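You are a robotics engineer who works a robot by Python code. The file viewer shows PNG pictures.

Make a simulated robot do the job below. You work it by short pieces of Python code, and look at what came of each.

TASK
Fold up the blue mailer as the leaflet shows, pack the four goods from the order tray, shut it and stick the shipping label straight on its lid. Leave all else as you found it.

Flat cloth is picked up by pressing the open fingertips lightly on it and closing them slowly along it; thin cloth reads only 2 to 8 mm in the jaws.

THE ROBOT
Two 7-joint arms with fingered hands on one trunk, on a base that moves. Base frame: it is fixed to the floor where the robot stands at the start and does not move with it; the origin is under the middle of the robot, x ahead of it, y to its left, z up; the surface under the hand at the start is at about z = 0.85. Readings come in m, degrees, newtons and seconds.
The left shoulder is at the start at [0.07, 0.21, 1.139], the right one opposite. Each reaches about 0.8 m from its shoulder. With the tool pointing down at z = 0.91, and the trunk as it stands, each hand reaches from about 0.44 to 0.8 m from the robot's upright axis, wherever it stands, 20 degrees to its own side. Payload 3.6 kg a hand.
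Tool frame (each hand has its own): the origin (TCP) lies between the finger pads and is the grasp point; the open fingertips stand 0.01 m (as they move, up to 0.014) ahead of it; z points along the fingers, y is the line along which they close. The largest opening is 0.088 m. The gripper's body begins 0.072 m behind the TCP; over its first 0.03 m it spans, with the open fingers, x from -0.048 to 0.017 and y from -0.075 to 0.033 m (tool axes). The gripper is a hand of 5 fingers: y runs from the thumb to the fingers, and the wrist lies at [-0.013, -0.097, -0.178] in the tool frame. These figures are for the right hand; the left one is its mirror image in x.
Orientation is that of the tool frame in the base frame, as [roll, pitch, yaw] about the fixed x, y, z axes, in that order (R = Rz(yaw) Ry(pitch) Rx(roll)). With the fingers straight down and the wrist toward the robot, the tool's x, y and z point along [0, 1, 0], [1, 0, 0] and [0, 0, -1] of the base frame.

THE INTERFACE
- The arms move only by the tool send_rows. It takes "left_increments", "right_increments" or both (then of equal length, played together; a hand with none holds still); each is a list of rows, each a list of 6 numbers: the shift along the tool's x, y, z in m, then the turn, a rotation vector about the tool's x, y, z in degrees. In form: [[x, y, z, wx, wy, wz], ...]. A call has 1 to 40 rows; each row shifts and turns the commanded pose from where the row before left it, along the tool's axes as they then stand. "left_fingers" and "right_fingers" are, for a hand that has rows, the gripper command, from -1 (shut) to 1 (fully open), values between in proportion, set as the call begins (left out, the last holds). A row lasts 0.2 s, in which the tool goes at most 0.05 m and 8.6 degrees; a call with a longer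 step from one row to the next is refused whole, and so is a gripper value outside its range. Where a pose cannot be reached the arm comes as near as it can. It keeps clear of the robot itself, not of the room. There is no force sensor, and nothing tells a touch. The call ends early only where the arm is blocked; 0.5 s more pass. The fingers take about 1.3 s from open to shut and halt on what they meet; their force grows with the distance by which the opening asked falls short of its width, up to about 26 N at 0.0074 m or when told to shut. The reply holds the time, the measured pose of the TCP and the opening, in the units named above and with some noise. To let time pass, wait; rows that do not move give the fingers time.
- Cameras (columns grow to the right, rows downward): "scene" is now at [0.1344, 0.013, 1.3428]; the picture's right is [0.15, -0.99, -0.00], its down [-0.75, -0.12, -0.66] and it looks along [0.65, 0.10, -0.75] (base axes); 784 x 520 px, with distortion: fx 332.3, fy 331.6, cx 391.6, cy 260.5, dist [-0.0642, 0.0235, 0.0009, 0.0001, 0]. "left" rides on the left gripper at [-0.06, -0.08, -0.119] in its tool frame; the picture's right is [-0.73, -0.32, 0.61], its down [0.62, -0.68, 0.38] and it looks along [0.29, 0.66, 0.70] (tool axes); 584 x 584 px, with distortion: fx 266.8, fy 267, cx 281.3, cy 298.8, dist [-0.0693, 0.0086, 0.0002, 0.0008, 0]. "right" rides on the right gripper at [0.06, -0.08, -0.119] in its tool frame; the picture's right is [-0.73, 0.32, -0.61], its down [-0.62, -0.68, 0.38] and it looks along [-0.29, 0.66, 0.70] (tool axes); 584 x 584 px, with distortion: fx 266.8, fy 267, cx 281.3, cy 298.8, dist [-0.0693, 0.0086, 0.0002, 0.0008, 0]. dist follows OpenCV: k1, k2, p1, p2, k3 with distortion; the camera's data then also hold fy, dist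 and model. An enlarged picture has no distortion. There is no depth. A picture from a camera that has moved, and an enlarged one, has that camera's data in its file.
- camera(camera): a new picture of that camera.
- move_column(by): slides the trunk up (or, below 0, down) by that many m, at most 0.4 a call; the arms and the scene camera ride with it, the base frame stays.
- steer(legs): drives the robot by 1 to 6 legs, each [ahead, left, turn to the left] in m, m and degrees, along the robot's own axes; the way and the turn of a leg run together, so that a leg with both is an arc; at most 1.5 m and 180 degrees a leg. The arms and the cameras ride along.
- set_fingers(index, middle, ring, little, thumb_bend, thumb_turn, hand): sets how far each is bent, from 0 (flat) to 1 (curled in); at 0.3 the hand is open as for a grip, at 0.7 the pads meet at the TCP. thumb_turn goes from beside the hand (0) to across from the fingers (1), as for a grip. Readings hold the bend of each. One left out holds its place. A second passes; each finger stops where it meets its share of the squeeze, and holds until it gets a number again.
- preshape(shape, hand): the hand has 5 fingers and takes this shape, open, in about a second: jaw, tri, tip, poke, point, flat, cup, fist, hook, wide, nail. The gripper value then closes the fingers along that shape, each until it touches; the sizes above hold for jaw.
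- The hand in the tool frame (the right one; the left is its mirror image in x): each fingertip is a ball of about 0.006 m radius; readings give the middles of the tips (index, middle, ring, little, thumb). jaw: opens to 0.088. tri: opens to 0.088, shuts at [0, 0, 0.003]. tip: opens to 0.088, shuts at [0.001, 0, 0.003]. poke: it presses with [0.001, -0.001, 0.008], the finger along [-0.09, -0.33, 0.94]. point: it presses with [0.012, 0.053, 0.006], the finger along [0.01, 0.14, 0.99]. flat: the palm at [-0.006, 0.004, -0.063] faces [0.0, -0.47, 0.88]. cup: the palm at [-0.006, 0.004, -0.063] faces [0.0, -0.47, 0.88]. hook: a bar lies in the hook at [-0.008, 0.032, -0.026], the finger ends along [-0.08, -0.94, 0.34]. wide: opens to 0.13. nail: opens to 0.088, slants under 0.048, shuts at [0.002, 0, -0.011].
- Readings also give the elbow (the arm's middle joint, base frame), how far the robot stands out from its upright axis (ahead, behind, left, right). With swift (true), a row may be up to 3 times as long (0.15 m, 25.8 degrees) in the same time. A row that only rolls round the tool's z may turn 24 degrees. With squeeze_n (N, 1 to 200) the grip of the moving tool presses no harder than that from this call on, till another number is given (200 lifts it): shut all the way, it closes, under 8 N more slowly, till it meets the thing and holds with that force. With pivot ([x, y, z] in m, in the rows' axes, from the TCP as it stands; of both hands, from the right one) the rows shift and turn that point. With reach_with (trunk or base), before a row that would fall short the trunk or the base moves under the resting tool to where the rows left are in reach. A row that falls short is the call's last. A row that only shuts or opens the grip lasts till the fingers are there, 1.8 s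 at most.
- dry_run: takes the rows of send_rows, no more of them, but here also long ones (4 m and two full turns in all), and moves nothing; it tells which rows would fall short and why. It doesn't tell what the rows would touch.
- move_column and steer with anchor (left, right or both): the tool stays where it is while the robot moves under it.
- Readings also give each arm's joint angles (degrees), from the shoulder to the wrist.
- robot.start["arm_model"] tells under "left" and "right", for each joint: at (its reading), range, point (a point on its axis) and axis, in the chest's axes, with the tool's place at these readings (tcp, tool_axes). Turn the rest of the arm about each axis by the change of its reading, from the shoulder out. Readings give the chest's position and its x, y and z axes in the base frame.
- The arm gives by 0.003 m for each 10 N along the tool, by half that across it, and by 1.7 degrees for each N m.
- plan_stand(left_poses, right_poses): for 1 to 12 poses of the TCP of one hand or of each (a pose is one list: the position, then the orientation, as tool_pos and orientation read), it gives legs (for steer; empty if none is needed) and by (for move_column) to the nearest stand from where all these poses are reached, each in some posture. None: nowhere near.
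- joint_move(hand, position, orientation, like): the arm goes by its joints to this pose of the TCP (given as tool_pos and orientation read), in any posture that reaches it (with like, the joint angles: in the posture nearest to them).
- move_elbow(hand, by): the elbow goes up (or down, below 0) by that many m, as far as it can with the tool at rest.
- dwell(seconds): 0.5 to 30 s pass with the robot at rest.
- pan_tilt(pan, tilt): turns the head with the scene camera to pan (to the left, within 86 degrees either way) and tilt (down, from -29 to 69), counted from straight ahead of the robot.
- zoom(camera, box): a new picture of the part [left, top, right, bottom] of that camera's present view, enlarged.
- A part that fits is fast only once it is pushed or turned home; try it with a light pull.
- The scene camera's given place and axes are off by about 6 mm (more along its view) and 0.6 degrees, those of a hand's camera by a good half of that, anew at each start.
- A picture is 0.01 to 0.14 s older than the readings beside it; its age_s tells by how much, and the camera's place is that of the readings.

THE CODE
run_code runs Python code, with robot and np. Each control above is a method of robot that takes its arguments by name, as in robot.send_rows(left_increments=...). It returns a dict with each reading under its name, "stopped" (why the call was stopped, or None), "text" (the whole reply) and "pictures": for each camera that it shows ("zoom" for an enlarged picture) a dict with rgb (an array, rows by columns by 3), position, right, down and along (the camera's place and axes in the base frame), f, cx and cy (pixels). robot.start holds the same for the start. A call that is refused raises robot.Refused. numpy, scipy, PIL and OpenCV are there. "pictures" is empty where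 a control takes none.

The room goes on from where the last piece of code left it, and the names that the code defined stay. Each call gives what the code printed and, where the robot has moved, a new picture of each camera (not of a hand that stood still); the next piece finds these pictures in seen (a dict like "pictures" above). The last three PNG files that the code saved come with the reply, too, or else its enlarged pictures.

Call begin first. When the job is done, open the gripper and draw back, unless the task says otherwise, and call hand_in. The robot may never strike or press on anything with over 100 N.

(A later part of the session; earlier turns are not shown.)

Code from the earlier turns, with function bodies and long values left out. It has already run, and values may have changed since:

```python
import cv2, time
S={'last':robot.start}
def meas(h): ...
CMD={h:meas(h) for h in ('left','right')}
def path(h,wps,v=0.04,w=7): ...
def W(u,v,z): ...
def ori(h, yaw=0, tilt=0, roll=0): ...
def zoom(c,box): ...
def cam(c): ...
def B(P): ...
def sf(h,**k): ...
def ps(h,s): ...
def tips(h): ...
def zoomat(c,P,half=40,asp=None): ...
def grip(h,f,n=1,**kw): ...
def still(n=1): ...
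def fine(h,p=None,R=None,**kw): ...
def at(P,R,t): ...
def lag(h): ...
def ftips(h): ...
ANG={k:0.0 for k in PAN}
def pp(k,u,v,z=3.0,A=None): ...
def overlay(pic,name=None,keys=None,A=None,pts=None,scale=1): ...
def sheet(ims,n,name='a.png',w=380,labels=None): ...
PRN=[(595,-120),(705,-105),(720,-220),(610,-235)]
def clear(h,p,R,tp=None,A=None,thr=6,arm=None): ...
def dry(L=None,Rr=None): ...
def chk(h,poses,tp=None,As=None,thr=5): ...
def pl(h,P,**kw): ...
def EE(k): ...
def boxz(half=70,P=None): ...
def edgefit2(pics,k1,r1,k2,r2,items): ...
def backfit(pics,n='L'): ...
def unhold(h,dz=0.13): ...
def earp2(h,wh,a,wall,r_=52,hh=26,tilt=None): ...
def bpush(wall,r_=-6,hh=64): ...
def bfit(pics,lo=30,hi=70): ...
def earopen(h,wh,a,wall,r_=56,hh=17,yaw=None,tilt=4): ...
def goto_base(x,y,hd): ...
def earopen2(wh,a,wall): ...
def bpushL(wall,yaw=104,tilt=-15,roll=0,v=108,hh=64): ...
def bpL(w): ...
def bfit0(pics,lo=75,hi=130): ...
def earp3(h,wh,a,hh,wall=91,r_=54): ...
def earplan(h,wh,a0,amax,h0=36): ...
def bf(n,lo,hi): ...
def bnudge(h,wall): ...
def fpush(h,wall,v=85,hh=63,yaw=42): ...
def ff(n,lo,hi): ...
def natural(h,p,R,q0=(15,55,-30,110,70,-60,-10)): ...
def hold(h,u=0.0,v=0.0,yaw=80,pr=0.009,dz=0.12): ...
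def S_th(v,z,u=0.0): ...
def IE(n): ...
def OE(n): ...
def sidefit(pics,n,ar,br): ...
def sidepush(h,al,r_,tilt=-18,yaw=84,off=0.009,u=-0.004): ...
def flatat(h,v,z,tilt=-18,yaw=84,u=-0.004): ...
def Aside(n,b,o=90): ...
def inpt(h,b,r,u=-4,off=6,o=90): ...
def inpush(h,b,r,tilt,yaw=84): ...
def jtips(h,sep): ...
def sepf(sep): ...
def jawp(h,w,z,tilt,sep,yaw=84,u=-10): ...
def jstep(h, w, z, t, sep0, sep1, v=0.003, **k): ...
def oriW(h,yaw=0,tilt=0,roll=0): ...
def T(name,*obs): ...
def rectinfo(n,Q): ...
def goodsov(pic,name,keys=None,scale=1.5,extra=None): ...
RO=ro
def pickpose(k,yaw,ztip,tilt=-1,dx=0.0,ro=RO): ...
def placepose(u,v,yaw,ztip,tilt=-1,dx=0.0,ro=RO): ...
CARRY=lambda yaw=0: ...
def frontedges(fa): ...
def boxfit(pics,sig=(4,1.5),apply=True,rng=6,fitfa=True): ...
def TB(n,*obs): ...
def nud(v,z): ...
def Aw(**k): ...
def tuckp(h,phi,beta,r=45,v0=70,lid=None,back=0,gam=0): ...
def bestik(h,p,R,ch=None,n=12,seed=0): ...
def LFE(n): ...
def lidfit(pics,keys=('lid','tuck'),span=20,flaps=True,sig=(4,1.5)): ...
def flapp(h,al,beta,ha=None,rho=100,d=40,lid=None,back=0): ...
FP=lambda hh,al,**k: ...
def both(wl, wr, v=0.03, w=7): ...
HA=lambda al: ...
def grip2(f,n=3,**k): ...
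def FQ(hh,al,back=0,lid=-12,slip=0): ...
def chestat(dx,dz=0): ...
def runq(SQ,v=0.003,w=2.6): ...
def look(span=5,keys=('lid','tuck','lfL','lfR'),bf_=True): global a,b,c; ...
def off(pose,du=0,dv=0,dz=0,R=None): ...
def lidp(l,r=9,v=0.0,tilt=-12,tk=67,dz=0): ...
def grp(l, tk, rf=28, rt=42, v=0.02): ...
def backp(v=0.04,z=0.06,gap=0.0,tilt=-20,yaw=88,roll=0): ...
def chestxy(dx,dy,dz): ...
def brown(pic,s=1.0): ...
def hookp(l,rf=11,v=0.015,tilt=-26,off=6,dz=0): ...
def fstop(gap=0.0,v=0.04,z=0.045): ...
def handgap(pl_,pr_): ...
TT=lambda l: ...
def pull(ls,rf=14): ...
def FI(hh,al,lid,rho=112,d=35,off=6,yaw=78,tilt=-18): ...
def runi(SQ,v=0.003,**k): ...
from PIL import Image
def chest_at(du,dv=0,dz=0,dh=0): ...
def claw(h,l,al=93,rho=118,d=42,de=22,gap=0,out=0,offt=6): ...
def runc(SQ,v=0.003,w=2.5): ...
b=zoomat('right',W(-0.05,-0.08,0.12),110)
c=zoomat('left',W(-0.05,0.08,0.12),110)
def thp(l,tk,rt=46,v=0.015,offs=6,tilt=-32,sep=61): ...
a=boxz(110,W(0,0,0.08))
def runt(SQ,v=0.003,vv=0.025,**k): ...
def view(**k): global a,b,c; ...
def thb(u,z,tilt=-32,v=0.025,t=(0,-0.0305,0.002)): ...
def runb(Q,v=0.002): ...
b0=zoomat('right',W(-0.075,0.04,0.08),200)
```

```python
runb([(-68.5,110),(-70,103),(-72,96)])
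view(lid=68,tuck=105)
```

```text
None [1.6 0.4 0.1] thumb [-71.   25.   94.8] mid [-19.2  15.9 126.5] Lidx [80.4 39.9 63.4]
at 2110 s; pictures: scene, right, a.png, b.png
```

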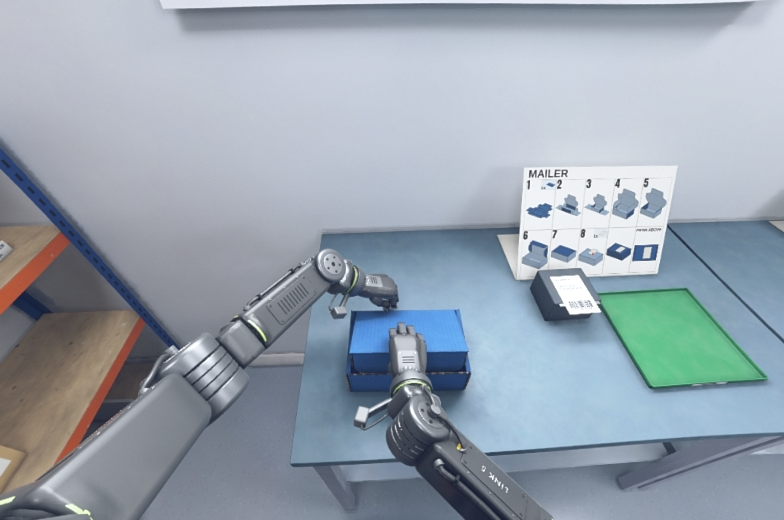

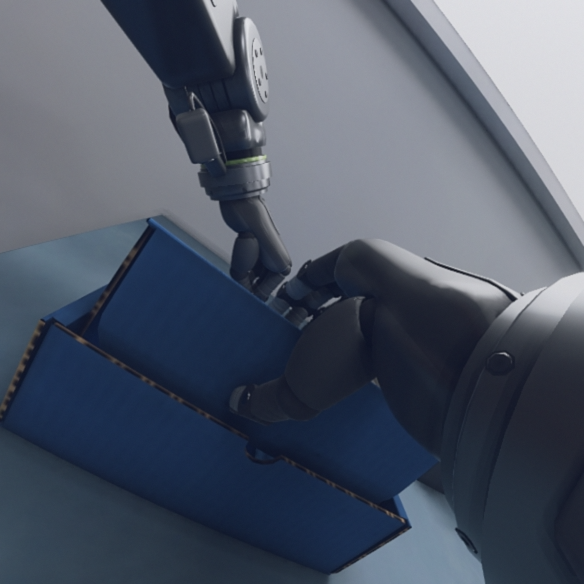

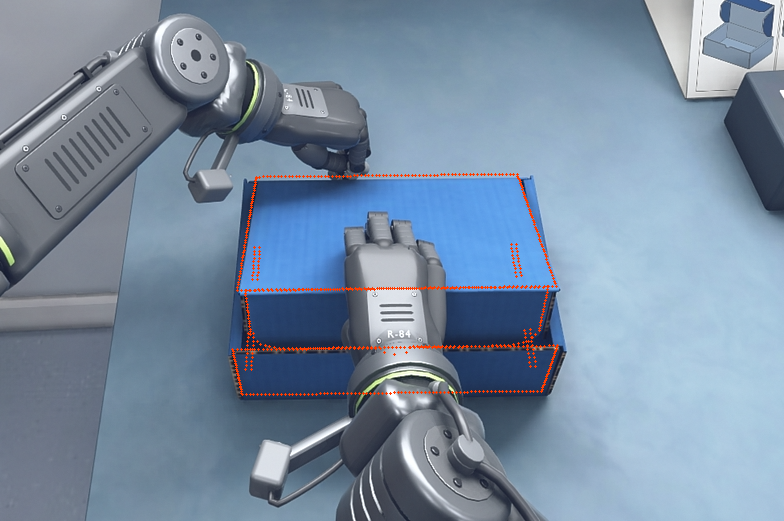

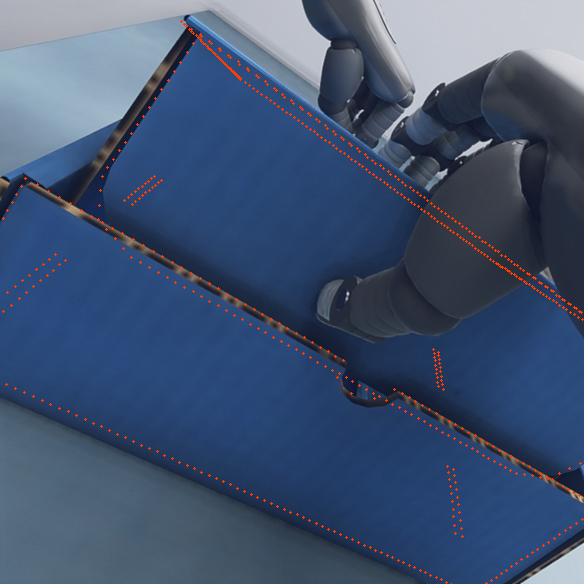

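```python
MF=np.array(S['last']['right_fingertips'][1]); print(MF)
q=B(tips('right')[1])*1000
def fpose(u,z,tilt=-22,v=0.016):
    R=ori('right',0,tilt,RO); return (at(W(u/1000,v,z/1000),R,MF),R)
def runf(Q,v=0.003):
    P=path('right',[fpose(*q) for q in Q],v=v,w=2.5); r=pl('right',P,quiet=True); r2=still()
    print(r['stopped'],np.round(lag('right'),1),'mid',ftips('right')[1],'idx',ftips('right')[0],'thumb',ftips('right')[4],r2['right_bend'])
lp=lambda l,r=104: tuple((B(pp('lid',154+r,0,-6,Aw(lid=l)))*1000)[[0,2]])
print([np.round(lp(l),1) for l in (69,75,82,90)])
runf([(-20,125)])
sf('right',thumb_bend=0.3); still(); print(ftips('right'))
runf([lp(72),lp(76),lp(82)])
view(lid=82,tuck=95)
```

```text
[-0.0094  0.0291  0.0027]
[array([-16.4, 126.6]), array([-20.7, 116.6]), array([-24.4, 104.4]), array([-26.7,  90. ])]
None [1.4 1.5 1.4] mid [-17.7  18.3 126.9] idx [-20.6  32.  127.1] thumb [-75.6  28.2 104. ] [0.5, 0.48, 0.5, 0.55, 0.48, 0.99]
[[-19.1  32.6 127. ]
 [-17.7  18.4 126.7]
 [-20.4   4.  126.2]
 [-26.9  -9.2 134.5]
 [-93.1  24.3  97.7]]
None [1.8 1.6 0.1] mid [-20.   17.9 105. ] idx [-23.4  31.9 104. ] thumb [-97.1  24.3  75.9] [0.5, 0.47, 0.5, 0.55, 0.34, 0.99]
at 2116 s; pictures: scene, right, a.png, b.png
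```

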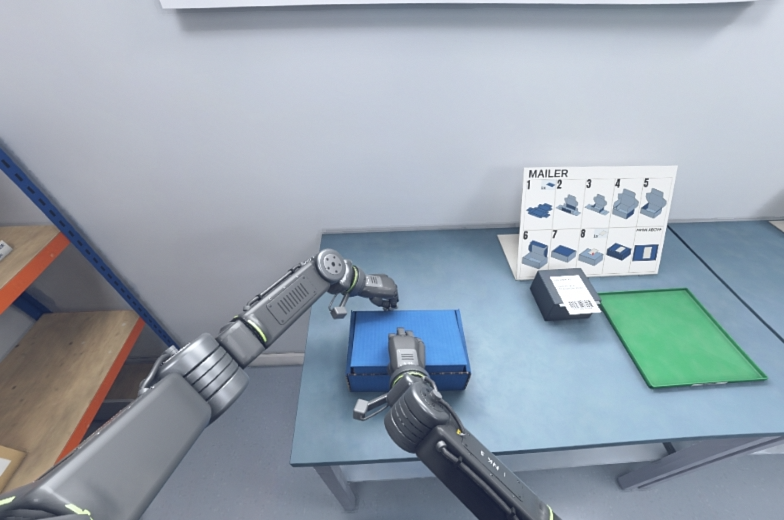

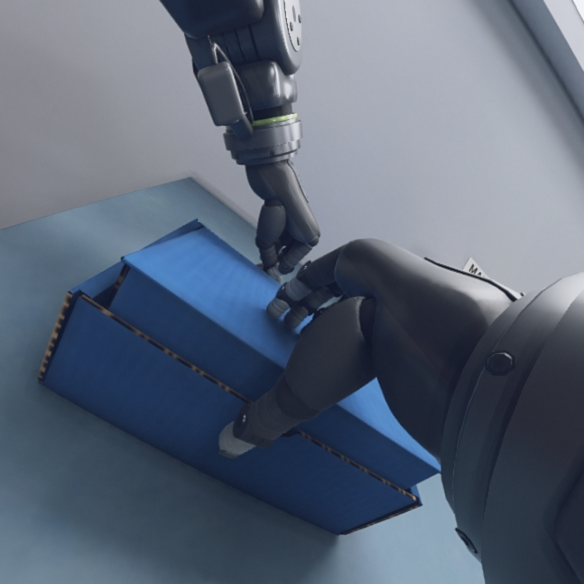

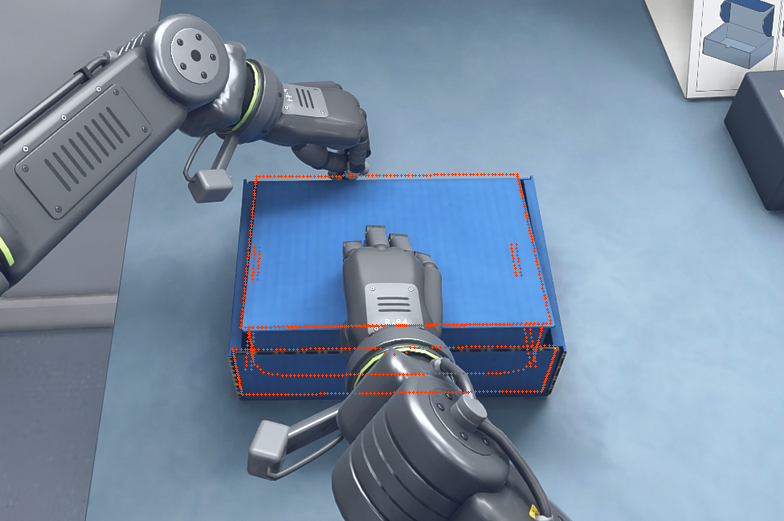

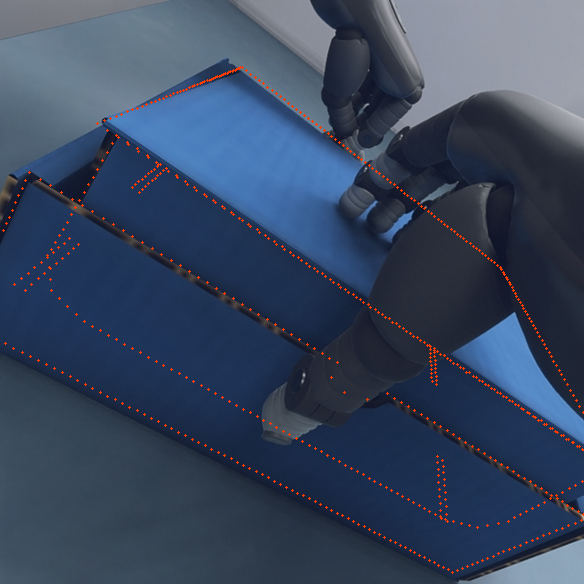

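```python
runf([lp(86),lp(90)])
runf([lp(92)],v=0.002)
view(lid=91,tuck=90)
```

```text
None [2.2 1.6 0.2] mid [-21.7  18.   91.9] idx [-25.4  31.9  89.9] thumb [-99.   24.3  61.7] [0.5, 0.47, 0.5, 0.55, 0.34, 0.99]
None [ 2.6  1.5 -0.5] mid [-21.6  17.8  87.5] idx [-25.3  31.7  85.4] thumb [-99.   24.3  57.3] [0.5, 0.47, 0.5, 0.55, 0.34, 0.99]
at 2120 s; pictures: scene, right, a.png, b.png
```

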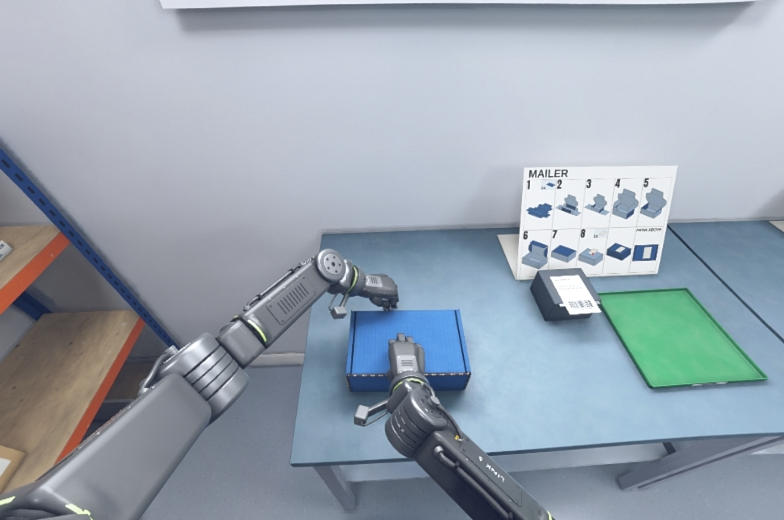

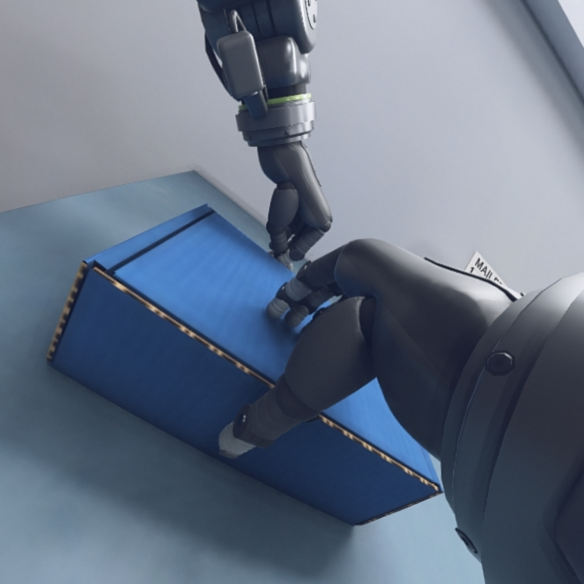

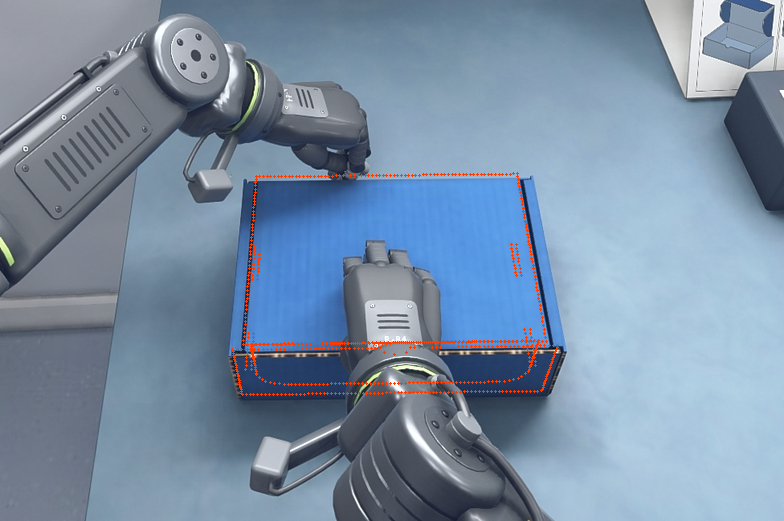

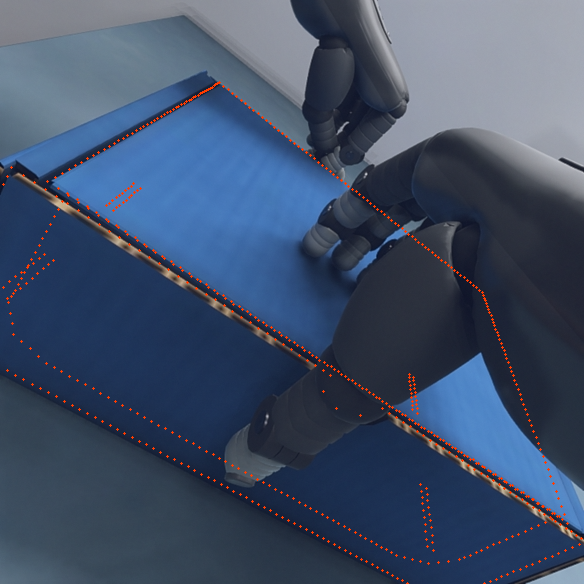

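```python
runf([(-26,100),(-28,135)],v=0.005)
pl('left',path('left',[(*off(CMD['left'],du=0.015),0.005),off(CMD['left'],du=0.015,dv=0.02,dz=0.06)],v=0.02),quiet=True); still(2)
view(lid=90,tuck=90); overlay(c,'c.png',keys=['lid','front','outL'])
```

```text
None [ 2.5  2.2 -1.7] mid [-25.1  18.1 134.4] idx [-26.4  32.4 132.8] thumb [-99.1  25.5 105.6] [0.5, 0.48, 0.5, 0.55, 0.36, 0.99]
at 2126 s; pictures: scene, right, left, a.png, b.png, c.png
```

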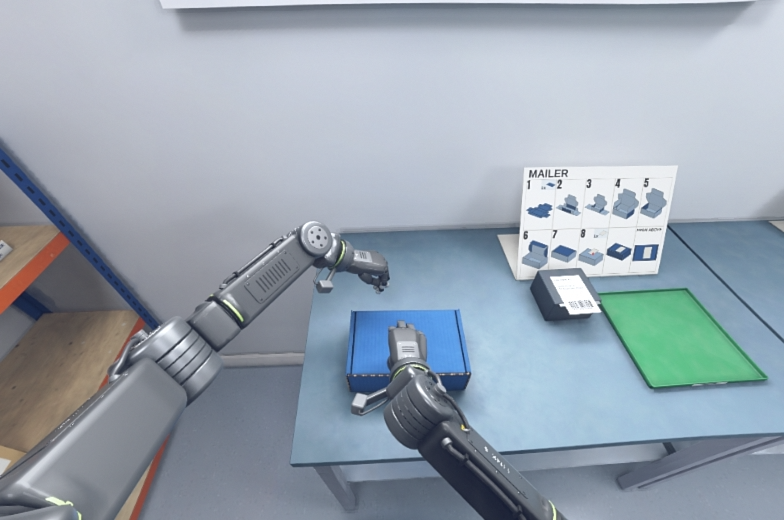

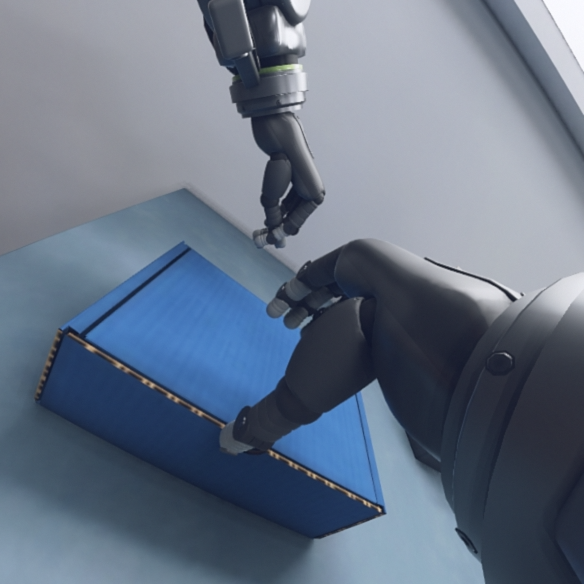

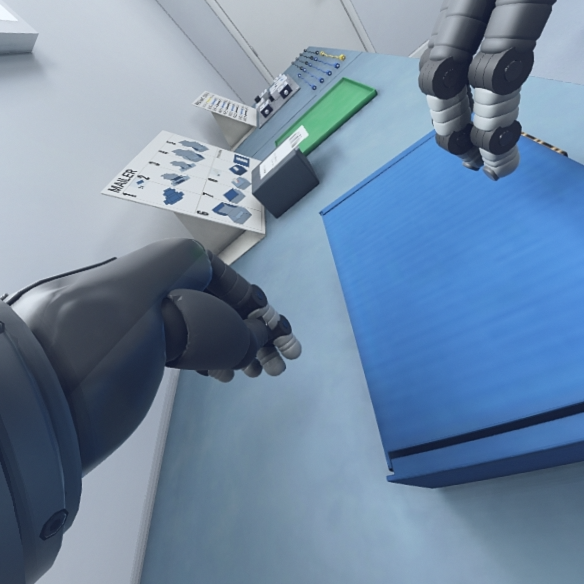

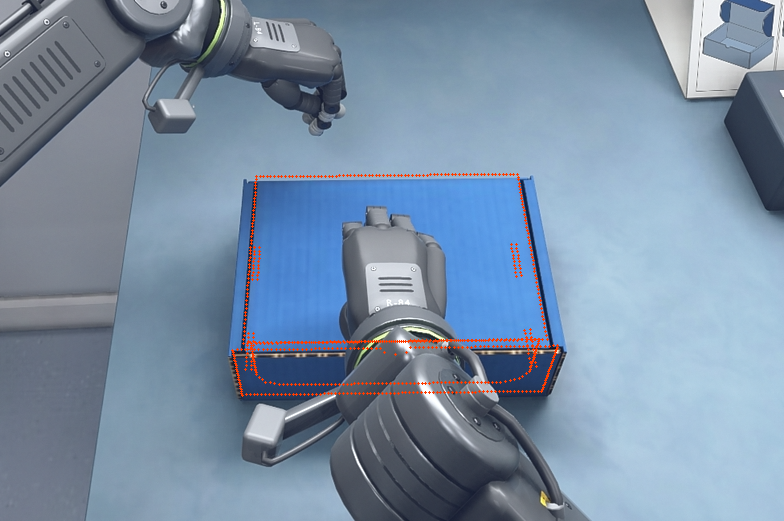

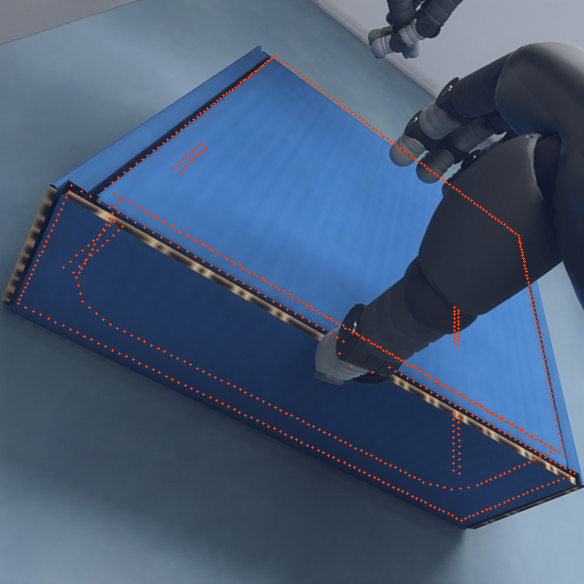

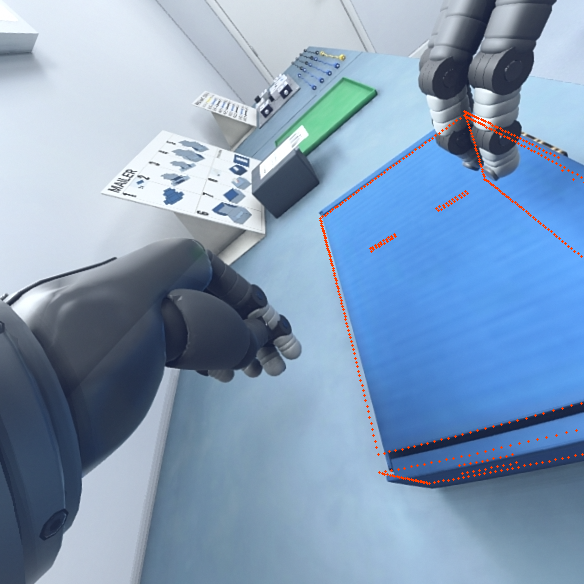

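```python
pl('left',path('left',[off(CMD['left'],dz=0.06),off(CMD['left'],du=-0.12,dv=0.2,dz=0.08)],v=0.03),lf=1,quiet=True)
P=path('right',[off(CMD['right'],dz=0.04),(W(-0.03,-0.2,0.19),ori('right',10,-15))],v=0.03); dry(Rr=P); pl('right',P,rf=1,quiet=True); still()
ANG.update(lid=91,tuck=89)
z1=zoom('scene',[585,225,665,278]); z2=zoom('scene',[520,255,620,330]); z3=zoom('scene',[510,160,690,285])
Image.fromarray(z1['rgb']).save('a.png'); Image.fromarray(z2['rgb']).save('b.png'); Image.fromarray(z3['rgb']).save('c.png')
```

```text
every row is in reach
right fingertips at the last pose, as now bent (base frame): [[0.478, 0.031, 1.043], [0.483, 0.018, 1.044], [0.485, 0.003, 1.046], [0.482, -0.01, 1.056], [0.407, 0.003, 1.025]]
at 2133 s; pictures: scene, right, left, a.png, b.png, c.png
```

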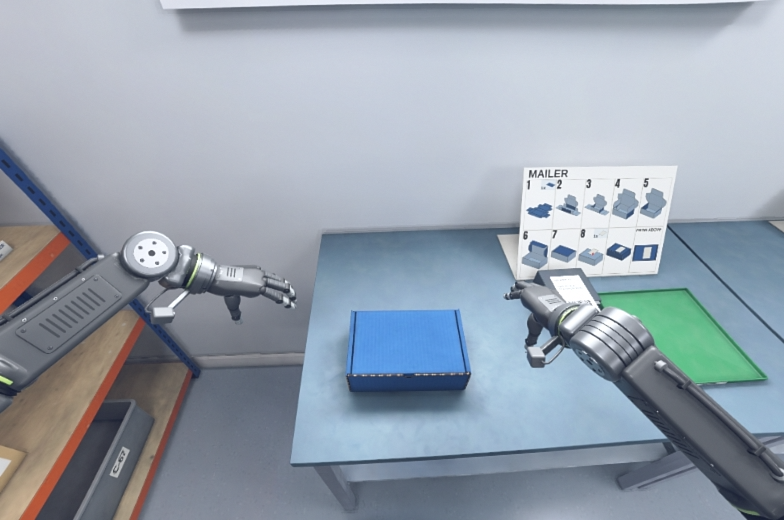

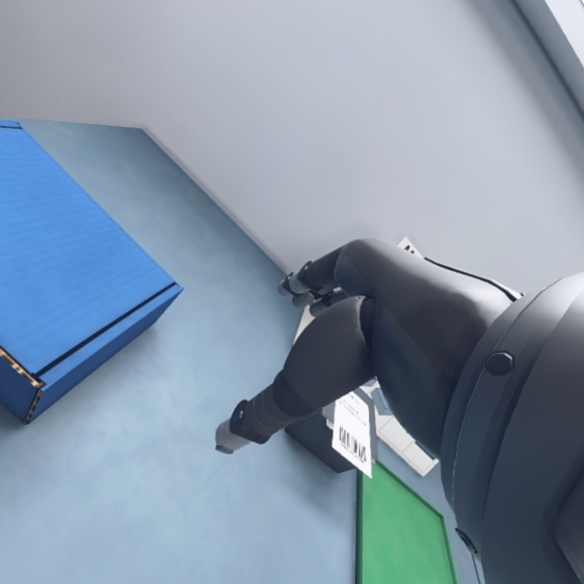

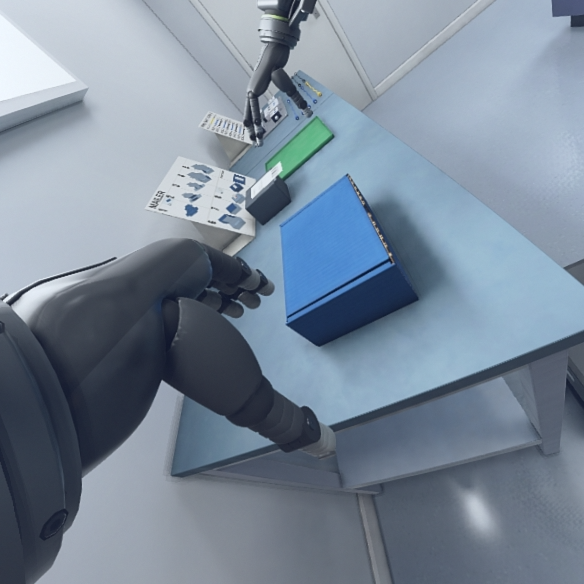

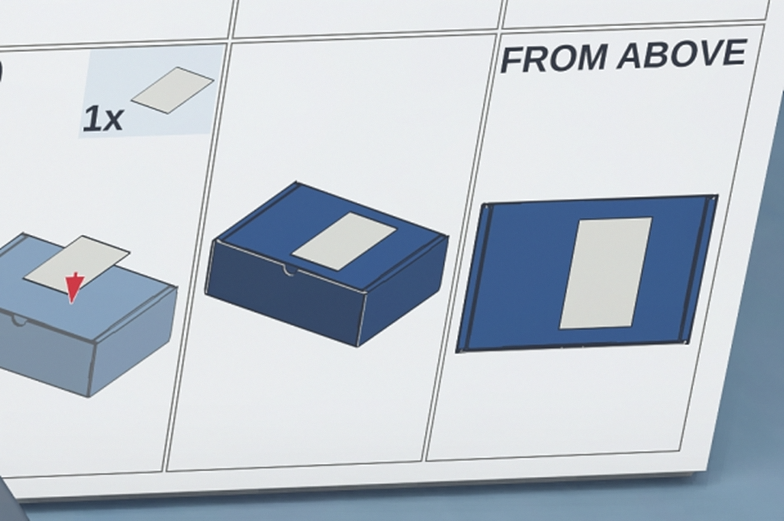

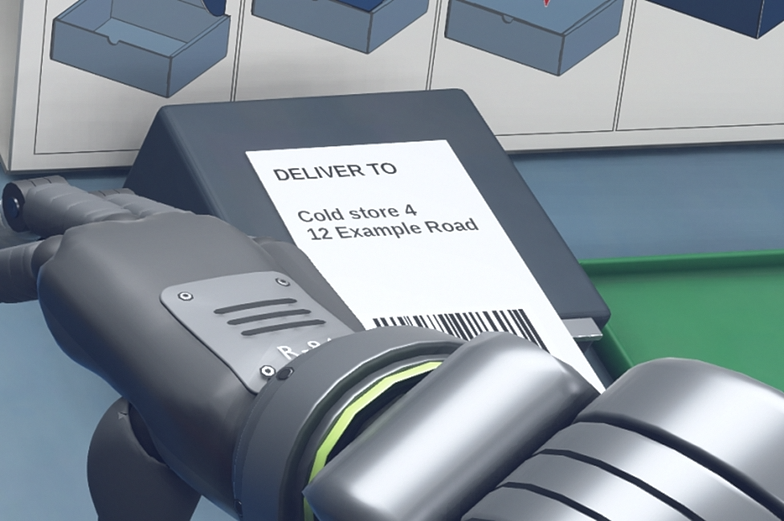

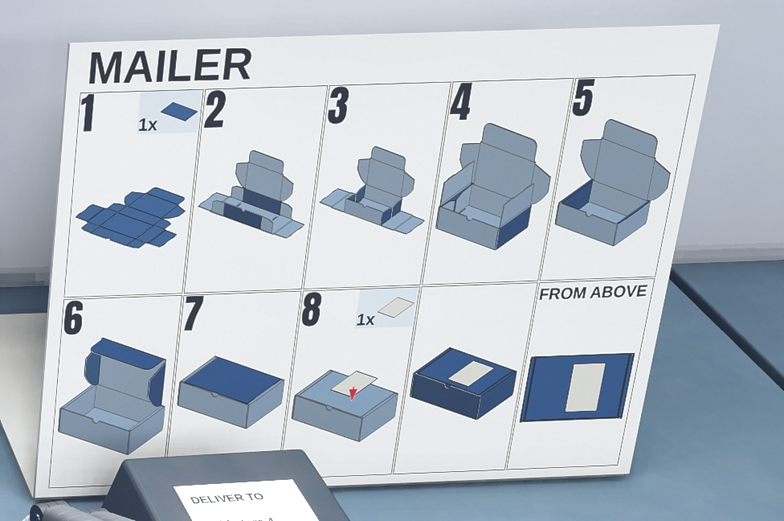

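```python
H=cv2.getPerspectiveTransform(np.float32([[483,204],[718,195],[689,344],[456,352]]),np.float32([[79,120],[79,-120],[-79,-120],[-79,120]]))
print(cv2.perspectiveTransform(np.float32([[[580,220],[653,217],[632,326],[560,329]]]),H))
boxfit([boxz(55,W(-0.05,0,0.04))],fitfa=False,rng=3,apply=False)
print(PRN)
P=path('right',[(W(-0.13,-0.30,0.17),oriW('right',0,-15))],v=0.03); dry(Rr=P)
```

```text
[[[ 58.0041  16.7592]
  [ 58.2626 -57.7515]
  [-57.5155 -57.6156]
  [-58.0428  16.2873]]]
du,dv,dphi,front [-2.51 -1.17  0.02 90.26] score 54.1
[(595, -120), (705, -105), (720, -220), (610, -235)]
every row is in reach
right fingertips at the last pose, as now bent (base frame): [[0.41, -0.086, 1.029], [0.412, -0.1, 1.028], [0.411, -0.114, 1.032], [0.404, -0.127, 1.046], [0.315, -0.091, 1.005]]
at 2136 s; pictures: scene, 2218_zoom.png
```

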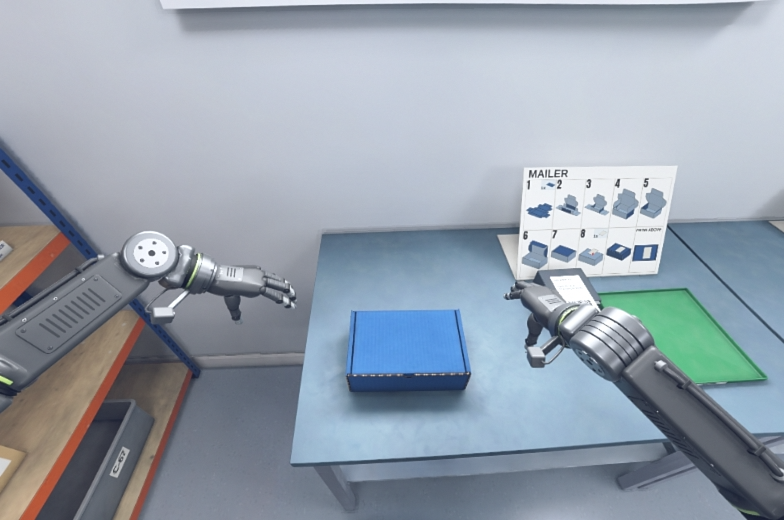

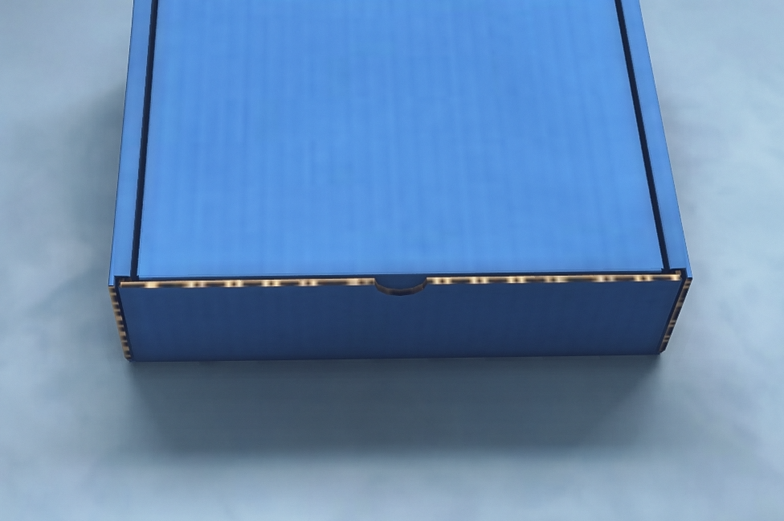

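```python
boxfit([boxz(55,W(-0.05,0,0.04))],fitfa=False,rng=3)
goto_base(-0.03,0.05,2)
P=path('right',[(np.array([0.46,-0.28,1.01]),oriW('right',-5,-5))],v=0.03); print(chk('right',P)); dry(Rr=P); pl('right',P,quiet=True); still()
LP=np.array([0.62,-0.175,0.925])
s1=zoomat('scene',LP,40); r1=zoomat('right',LP,85)
Image.fromarray(s1['rgb']).save('a.png'); Image.fromarray(r1['rgb']).save('b.png')
```

```text
du,dv,dphi,front [-2.49 -1.16  0.03 90.25] score 54.2
(np.float64(-0.0789), np.float64(0.0243), np.float64(0.37))
None [-0.0284, 0.0491, 2.2] tips [-0.0763  0.0645  0.2108] [-0.0613 -0.3311  0.1995]
{}
every row is in reach
right fingertips at the last pose, as now bent (base frame): [[0.507, -0.278, 1.011], [0.508, -0.292, 1.01], [0.507, -0.306, 1.014], [0.501, -0.318, 1.029], [0.41, -0.274, 1.005]]
at 2144 s; pictures: scene, right, left, a.png, b.png
```

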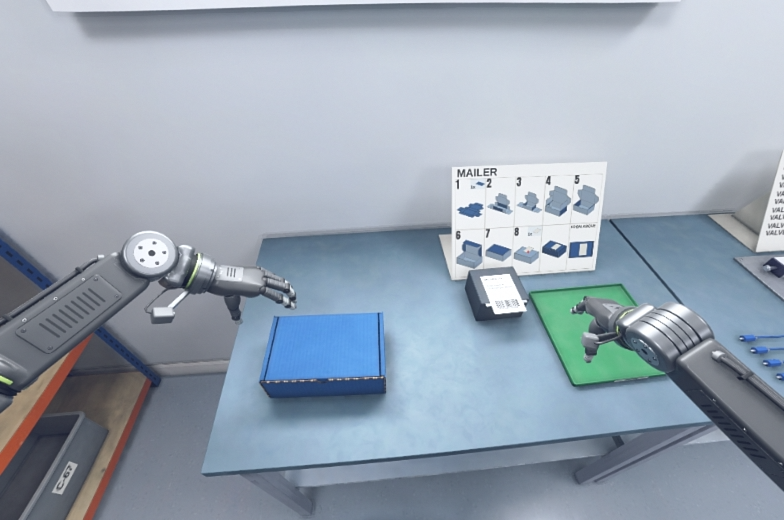

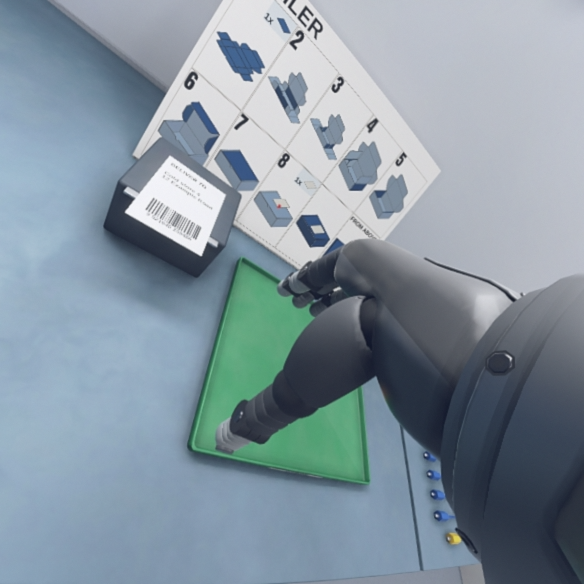

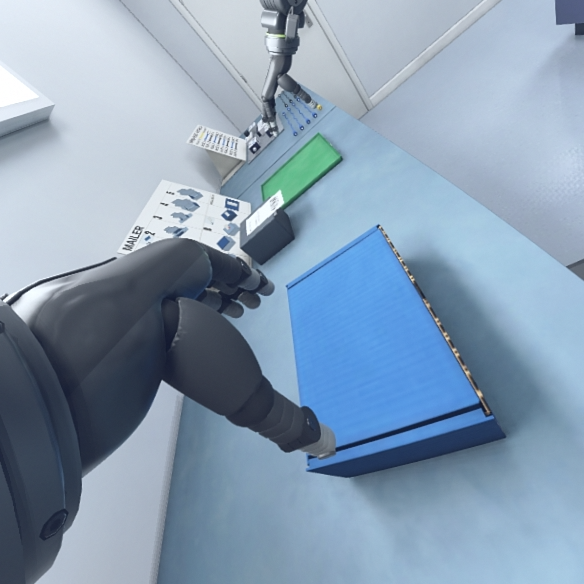

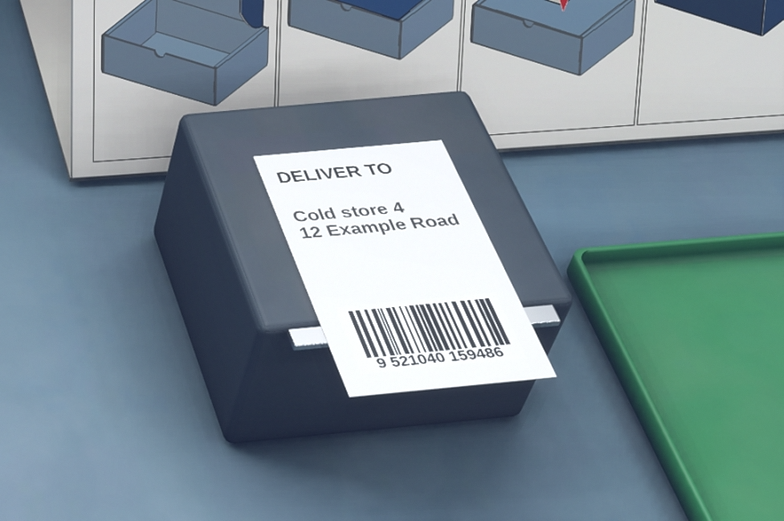

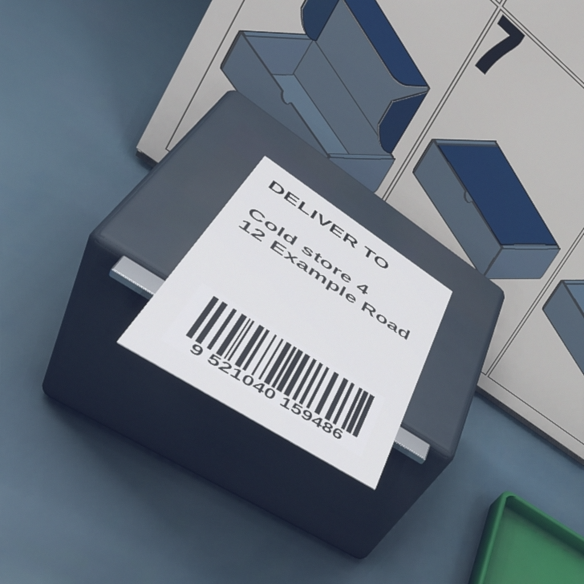

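```python
FL=T('farL',(s1,254,155.5),(r1,265,156)); FR=T('farR',(s1,442,140),(r1,452,292)); NR=T('nearR',(s1,556.5,377),(r1,375,490)); NL=T('nearL',(s1,349,397),(r1,117,343))
print('w',np.linalg.norm(FL-FR),np.linalg.norm(NL-NR),'len',np.linalg.norm(FL-NL),np.linalg.norm(FR-NR))
T('bar L',(s1,289,329),(r1,124,255)); T('bar L front',(s1,295,346),(r1,109,273)); T('bar R front',(s1,560,320),(r1,423,461)); T('prn front-left top',(s1,260,329),(r1,91,236)); T('prn FR top',(s1,570,299),(r1,451,456))
l1=zoomat('left',LP,45); Image.fromarray(l1['rgb']).save('a.png'); print(ftips('left'))
```

```text
farL [ 668.3 -131.9  926.8] [0.3, 0.3]
farR [ 680.2 -206.9  926.6] [0.2, 0.2]
nearR [ 568.4 -225.3  925.9] [0.6, 0.6]
nearL [ 556.1 -150.   926. ] [0.6, 0.6]
w 0.07590777793516378 0.0762726762704729 len 0.1136375308423773 0.11333303984582443
bar L [ 585.1 -133.3  926.1] [0.6, 0.6]
bar L front [ 577.8 -134.5  924.7] [0.0, 0.0]
bar R front [ 594.4 -232.8  924.6] [0.0, 0.0]
prn front-left top [ 586.5 -123.6  923.2] [0.4, 0.4]
prn FR top [ 605.5 -239.5  923.8] [0.4, 0.4]
[[  2.7  40.1 209.8]
 [ 16.8  42.  208.9]
 [ 29.7  44.8 211.6]
 [ 40.9  52.8 226.7]
 [-12.7 137.5 193.2]]
at 2146 s; pictures: a.png
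```

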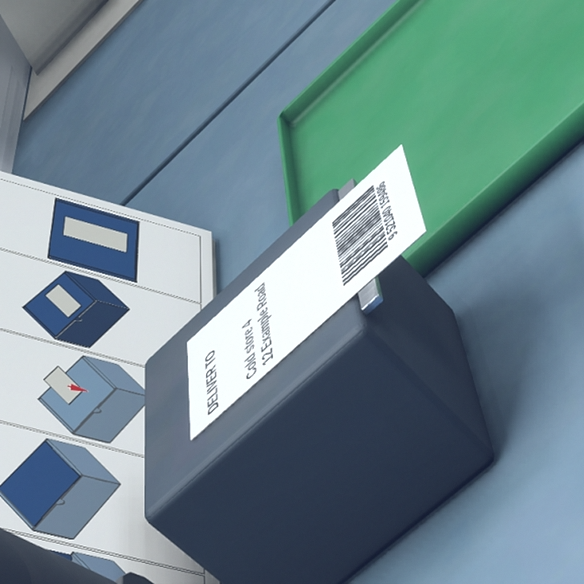

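```python
LN=(NL+NR)/2; LF=(FL+FR)/2; LD=(LF-LN)/np.linalg.norm(LF-LN); LY=np.degrees(np.arctan2(LD[1],LD[0])); print(LN,LY)
T('nearL',(s1,349,397),(r1,117,343),(l1,426,232)); T('nearR',(s1,556.5,377),(r1,375,490),(l1,401,144)); T('farL',(s1,254,155.5),(r1,265,156),(l1,190,440))
RP=oriW('right',LY,-55)
P=path('right',[(np.array([0.49,-0.2,1.0]),RP)],v=0.03); print(chk('right',P)); t=dry(Rr=P+[(LN-LD*0.04,RP),(LN+LD*0.012,RP)])
print(clear('right',LN+LD*0.012,RP,jtips('right',13),thr=40))
if 'every row' in t:
    pl('right',P,quiet=True); ps('right','tri'); still()
    for f in (0,-0.4,-0.7,-0.85):
        grip('right',f,3,squeeze_n=4); r=still(); print(f,r['right_opening'],r['right_bend'],np.round(np.array(r['right_fingertips'])*1000,1).tolist())
    print(r['right_joint angles'])
    Image.fromarray(zoomat('left',meas('right')[0]+[-0.03,0,0],55)['rgb']).save('a.png')
```

```text
[ 0.5622 -0.1876  0.926 ] 9.244240967449489
nearL [ 556.8 -150.   924.7] [0.5, 0.9, 0.5]
nearR [ 568.9 -225.5  925. ] [0.4, 0.7, 0.3]
farL [ 669.7 -131.8  925.2] [0.5, 0.8, 0.6]
{}
every row is in reach
right fingertips at the last pose, as now bent (base frame): [[0.602, -0.174, 0.964], [0.606, -0.188, 0.965], [0.605, -0.202, 0.967], [0.593, -0.217, 0.973], [0.546, -0.189, 0.884]]
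{'thumb-PRN': 24.3, 'little-PRN': 28.4, 'ring-PRN': 19.8, 'middle-PRN': 17.5, 'index-PRN': 17.9}
0 0.0439 [0.5, 0.5, 0.95, 0.96, 0.5, 1.0] [[7.0, 27.4, 3.7], [-7.0, 27.4, 3.3], [-20.0, -6.2, -45.5], [-29.7, -6.9, -51.5], [0.3, -28.7, 2.6]]
-0.4 0.0272 [0.58, 0.58, 0.95, 0.96, 0.58, 1.0] [[7.0, 18.2, 3.0], [-7.4, 19.3, 2.2], [-21.1, -6.8, -46.9], [-29.7, -6.9, -51.5], [0.0, -20.3, 2.9]]
-0.7 0.0157 [0.64, 0.64, 0.95, 0.96, 0.63, 1.0] [[6.5, 13.8, 3.2], [-7.9, 13.9, 3.0], [-21.1, -6.8, -46.9], [-30.7, -7.8, -51.5], [0.0, -13.1, 2.8]]
-0.85 0.0072 [0.67, 0.67, 0.95, 0.96, 0.67, 1.0] [[7.9, 9.5, 2.6], [-7.3, 9.7, 2.9], [-21.4, -6.2, -46.8], [-30.7, -7.8, -51.5], [-0.3, -9.7, 3.2]]
[-16.3, 21.1, 0.6, 106.3, -15.3, 3.6, 35.5]
at 2162 s; pictures: scene, right, a.png
```

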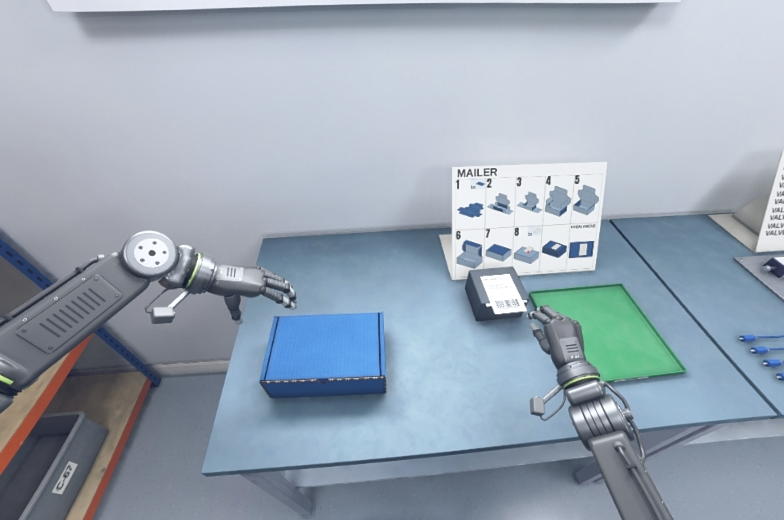

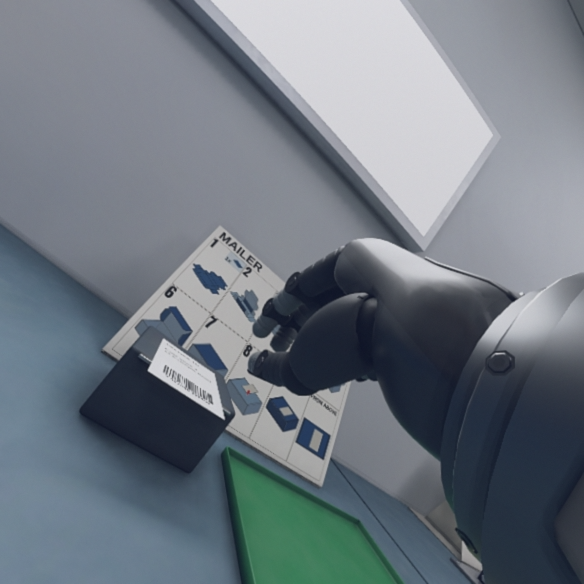

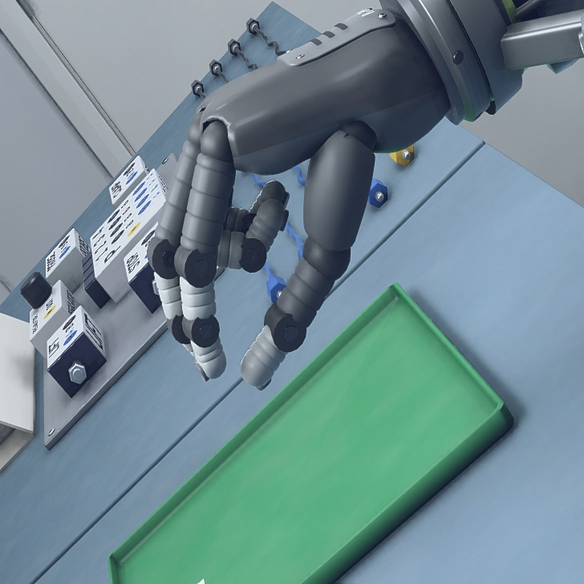

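```python
GP=np.array([*(LN[:2]+[0.0005,0]),0.927])+np.array([LD[0],LD[1],0])*0.0125; LDh=np.array([LD[0],LD[1],0]); LDh/=np.linalg.norm(LDh)
G=at(GP,RP,[0,0,0.003])
grip('right',-0.55,3); still()
pl('right',path('right',[(G-LDh*0.05+[0,0,0.01],RP),(G-LDh*0.032,RP,0.008)],v=0.02),quiet=True); fine('right')
print(np.round(tips('right')*1000,1),np.round(lag('right'),1),S['last']['right_joint angles'])
def lview():
    global r1,l1,s1
    r1=zoomat('right',GP,70); l1=zoomat('left',GP,28); s1=zoomat('scene',GP+[0.02,0,0],40)
    pts=np.vstack([tips('right')[[0,1,4]],NL,NR,FL,FR])
    sheet([overlay(p,None,keys=['base'],pts=pts) for p in (r1,l1)],2,'a.png',w=700); overlay(s1,'b.png',keys=['base'],pts=pts)
lview()
```

```text
right pos [ 0.5416 -0.1917  0.9283] err mm [ 0.6 -0.5 -0.4] rot err [-0.2  0.1  0.2] open 0.0198 t 2170.5
[[ 551.7 -182.3  939.3]
 [ 553.8 -196.3  939.5]
 [ 503.8 -219.6  950.2]
 [ 500.6 -229.5  951.6]
 [ 534.9 -193.2  914. ]] [ 0.5 -0.6 -0.4] [-3.3, 14.6, -1.0, 81.3, -17.1, 16.4, 31.0]
at 2172 s; pictures: scene, right, a.png, b.png
```

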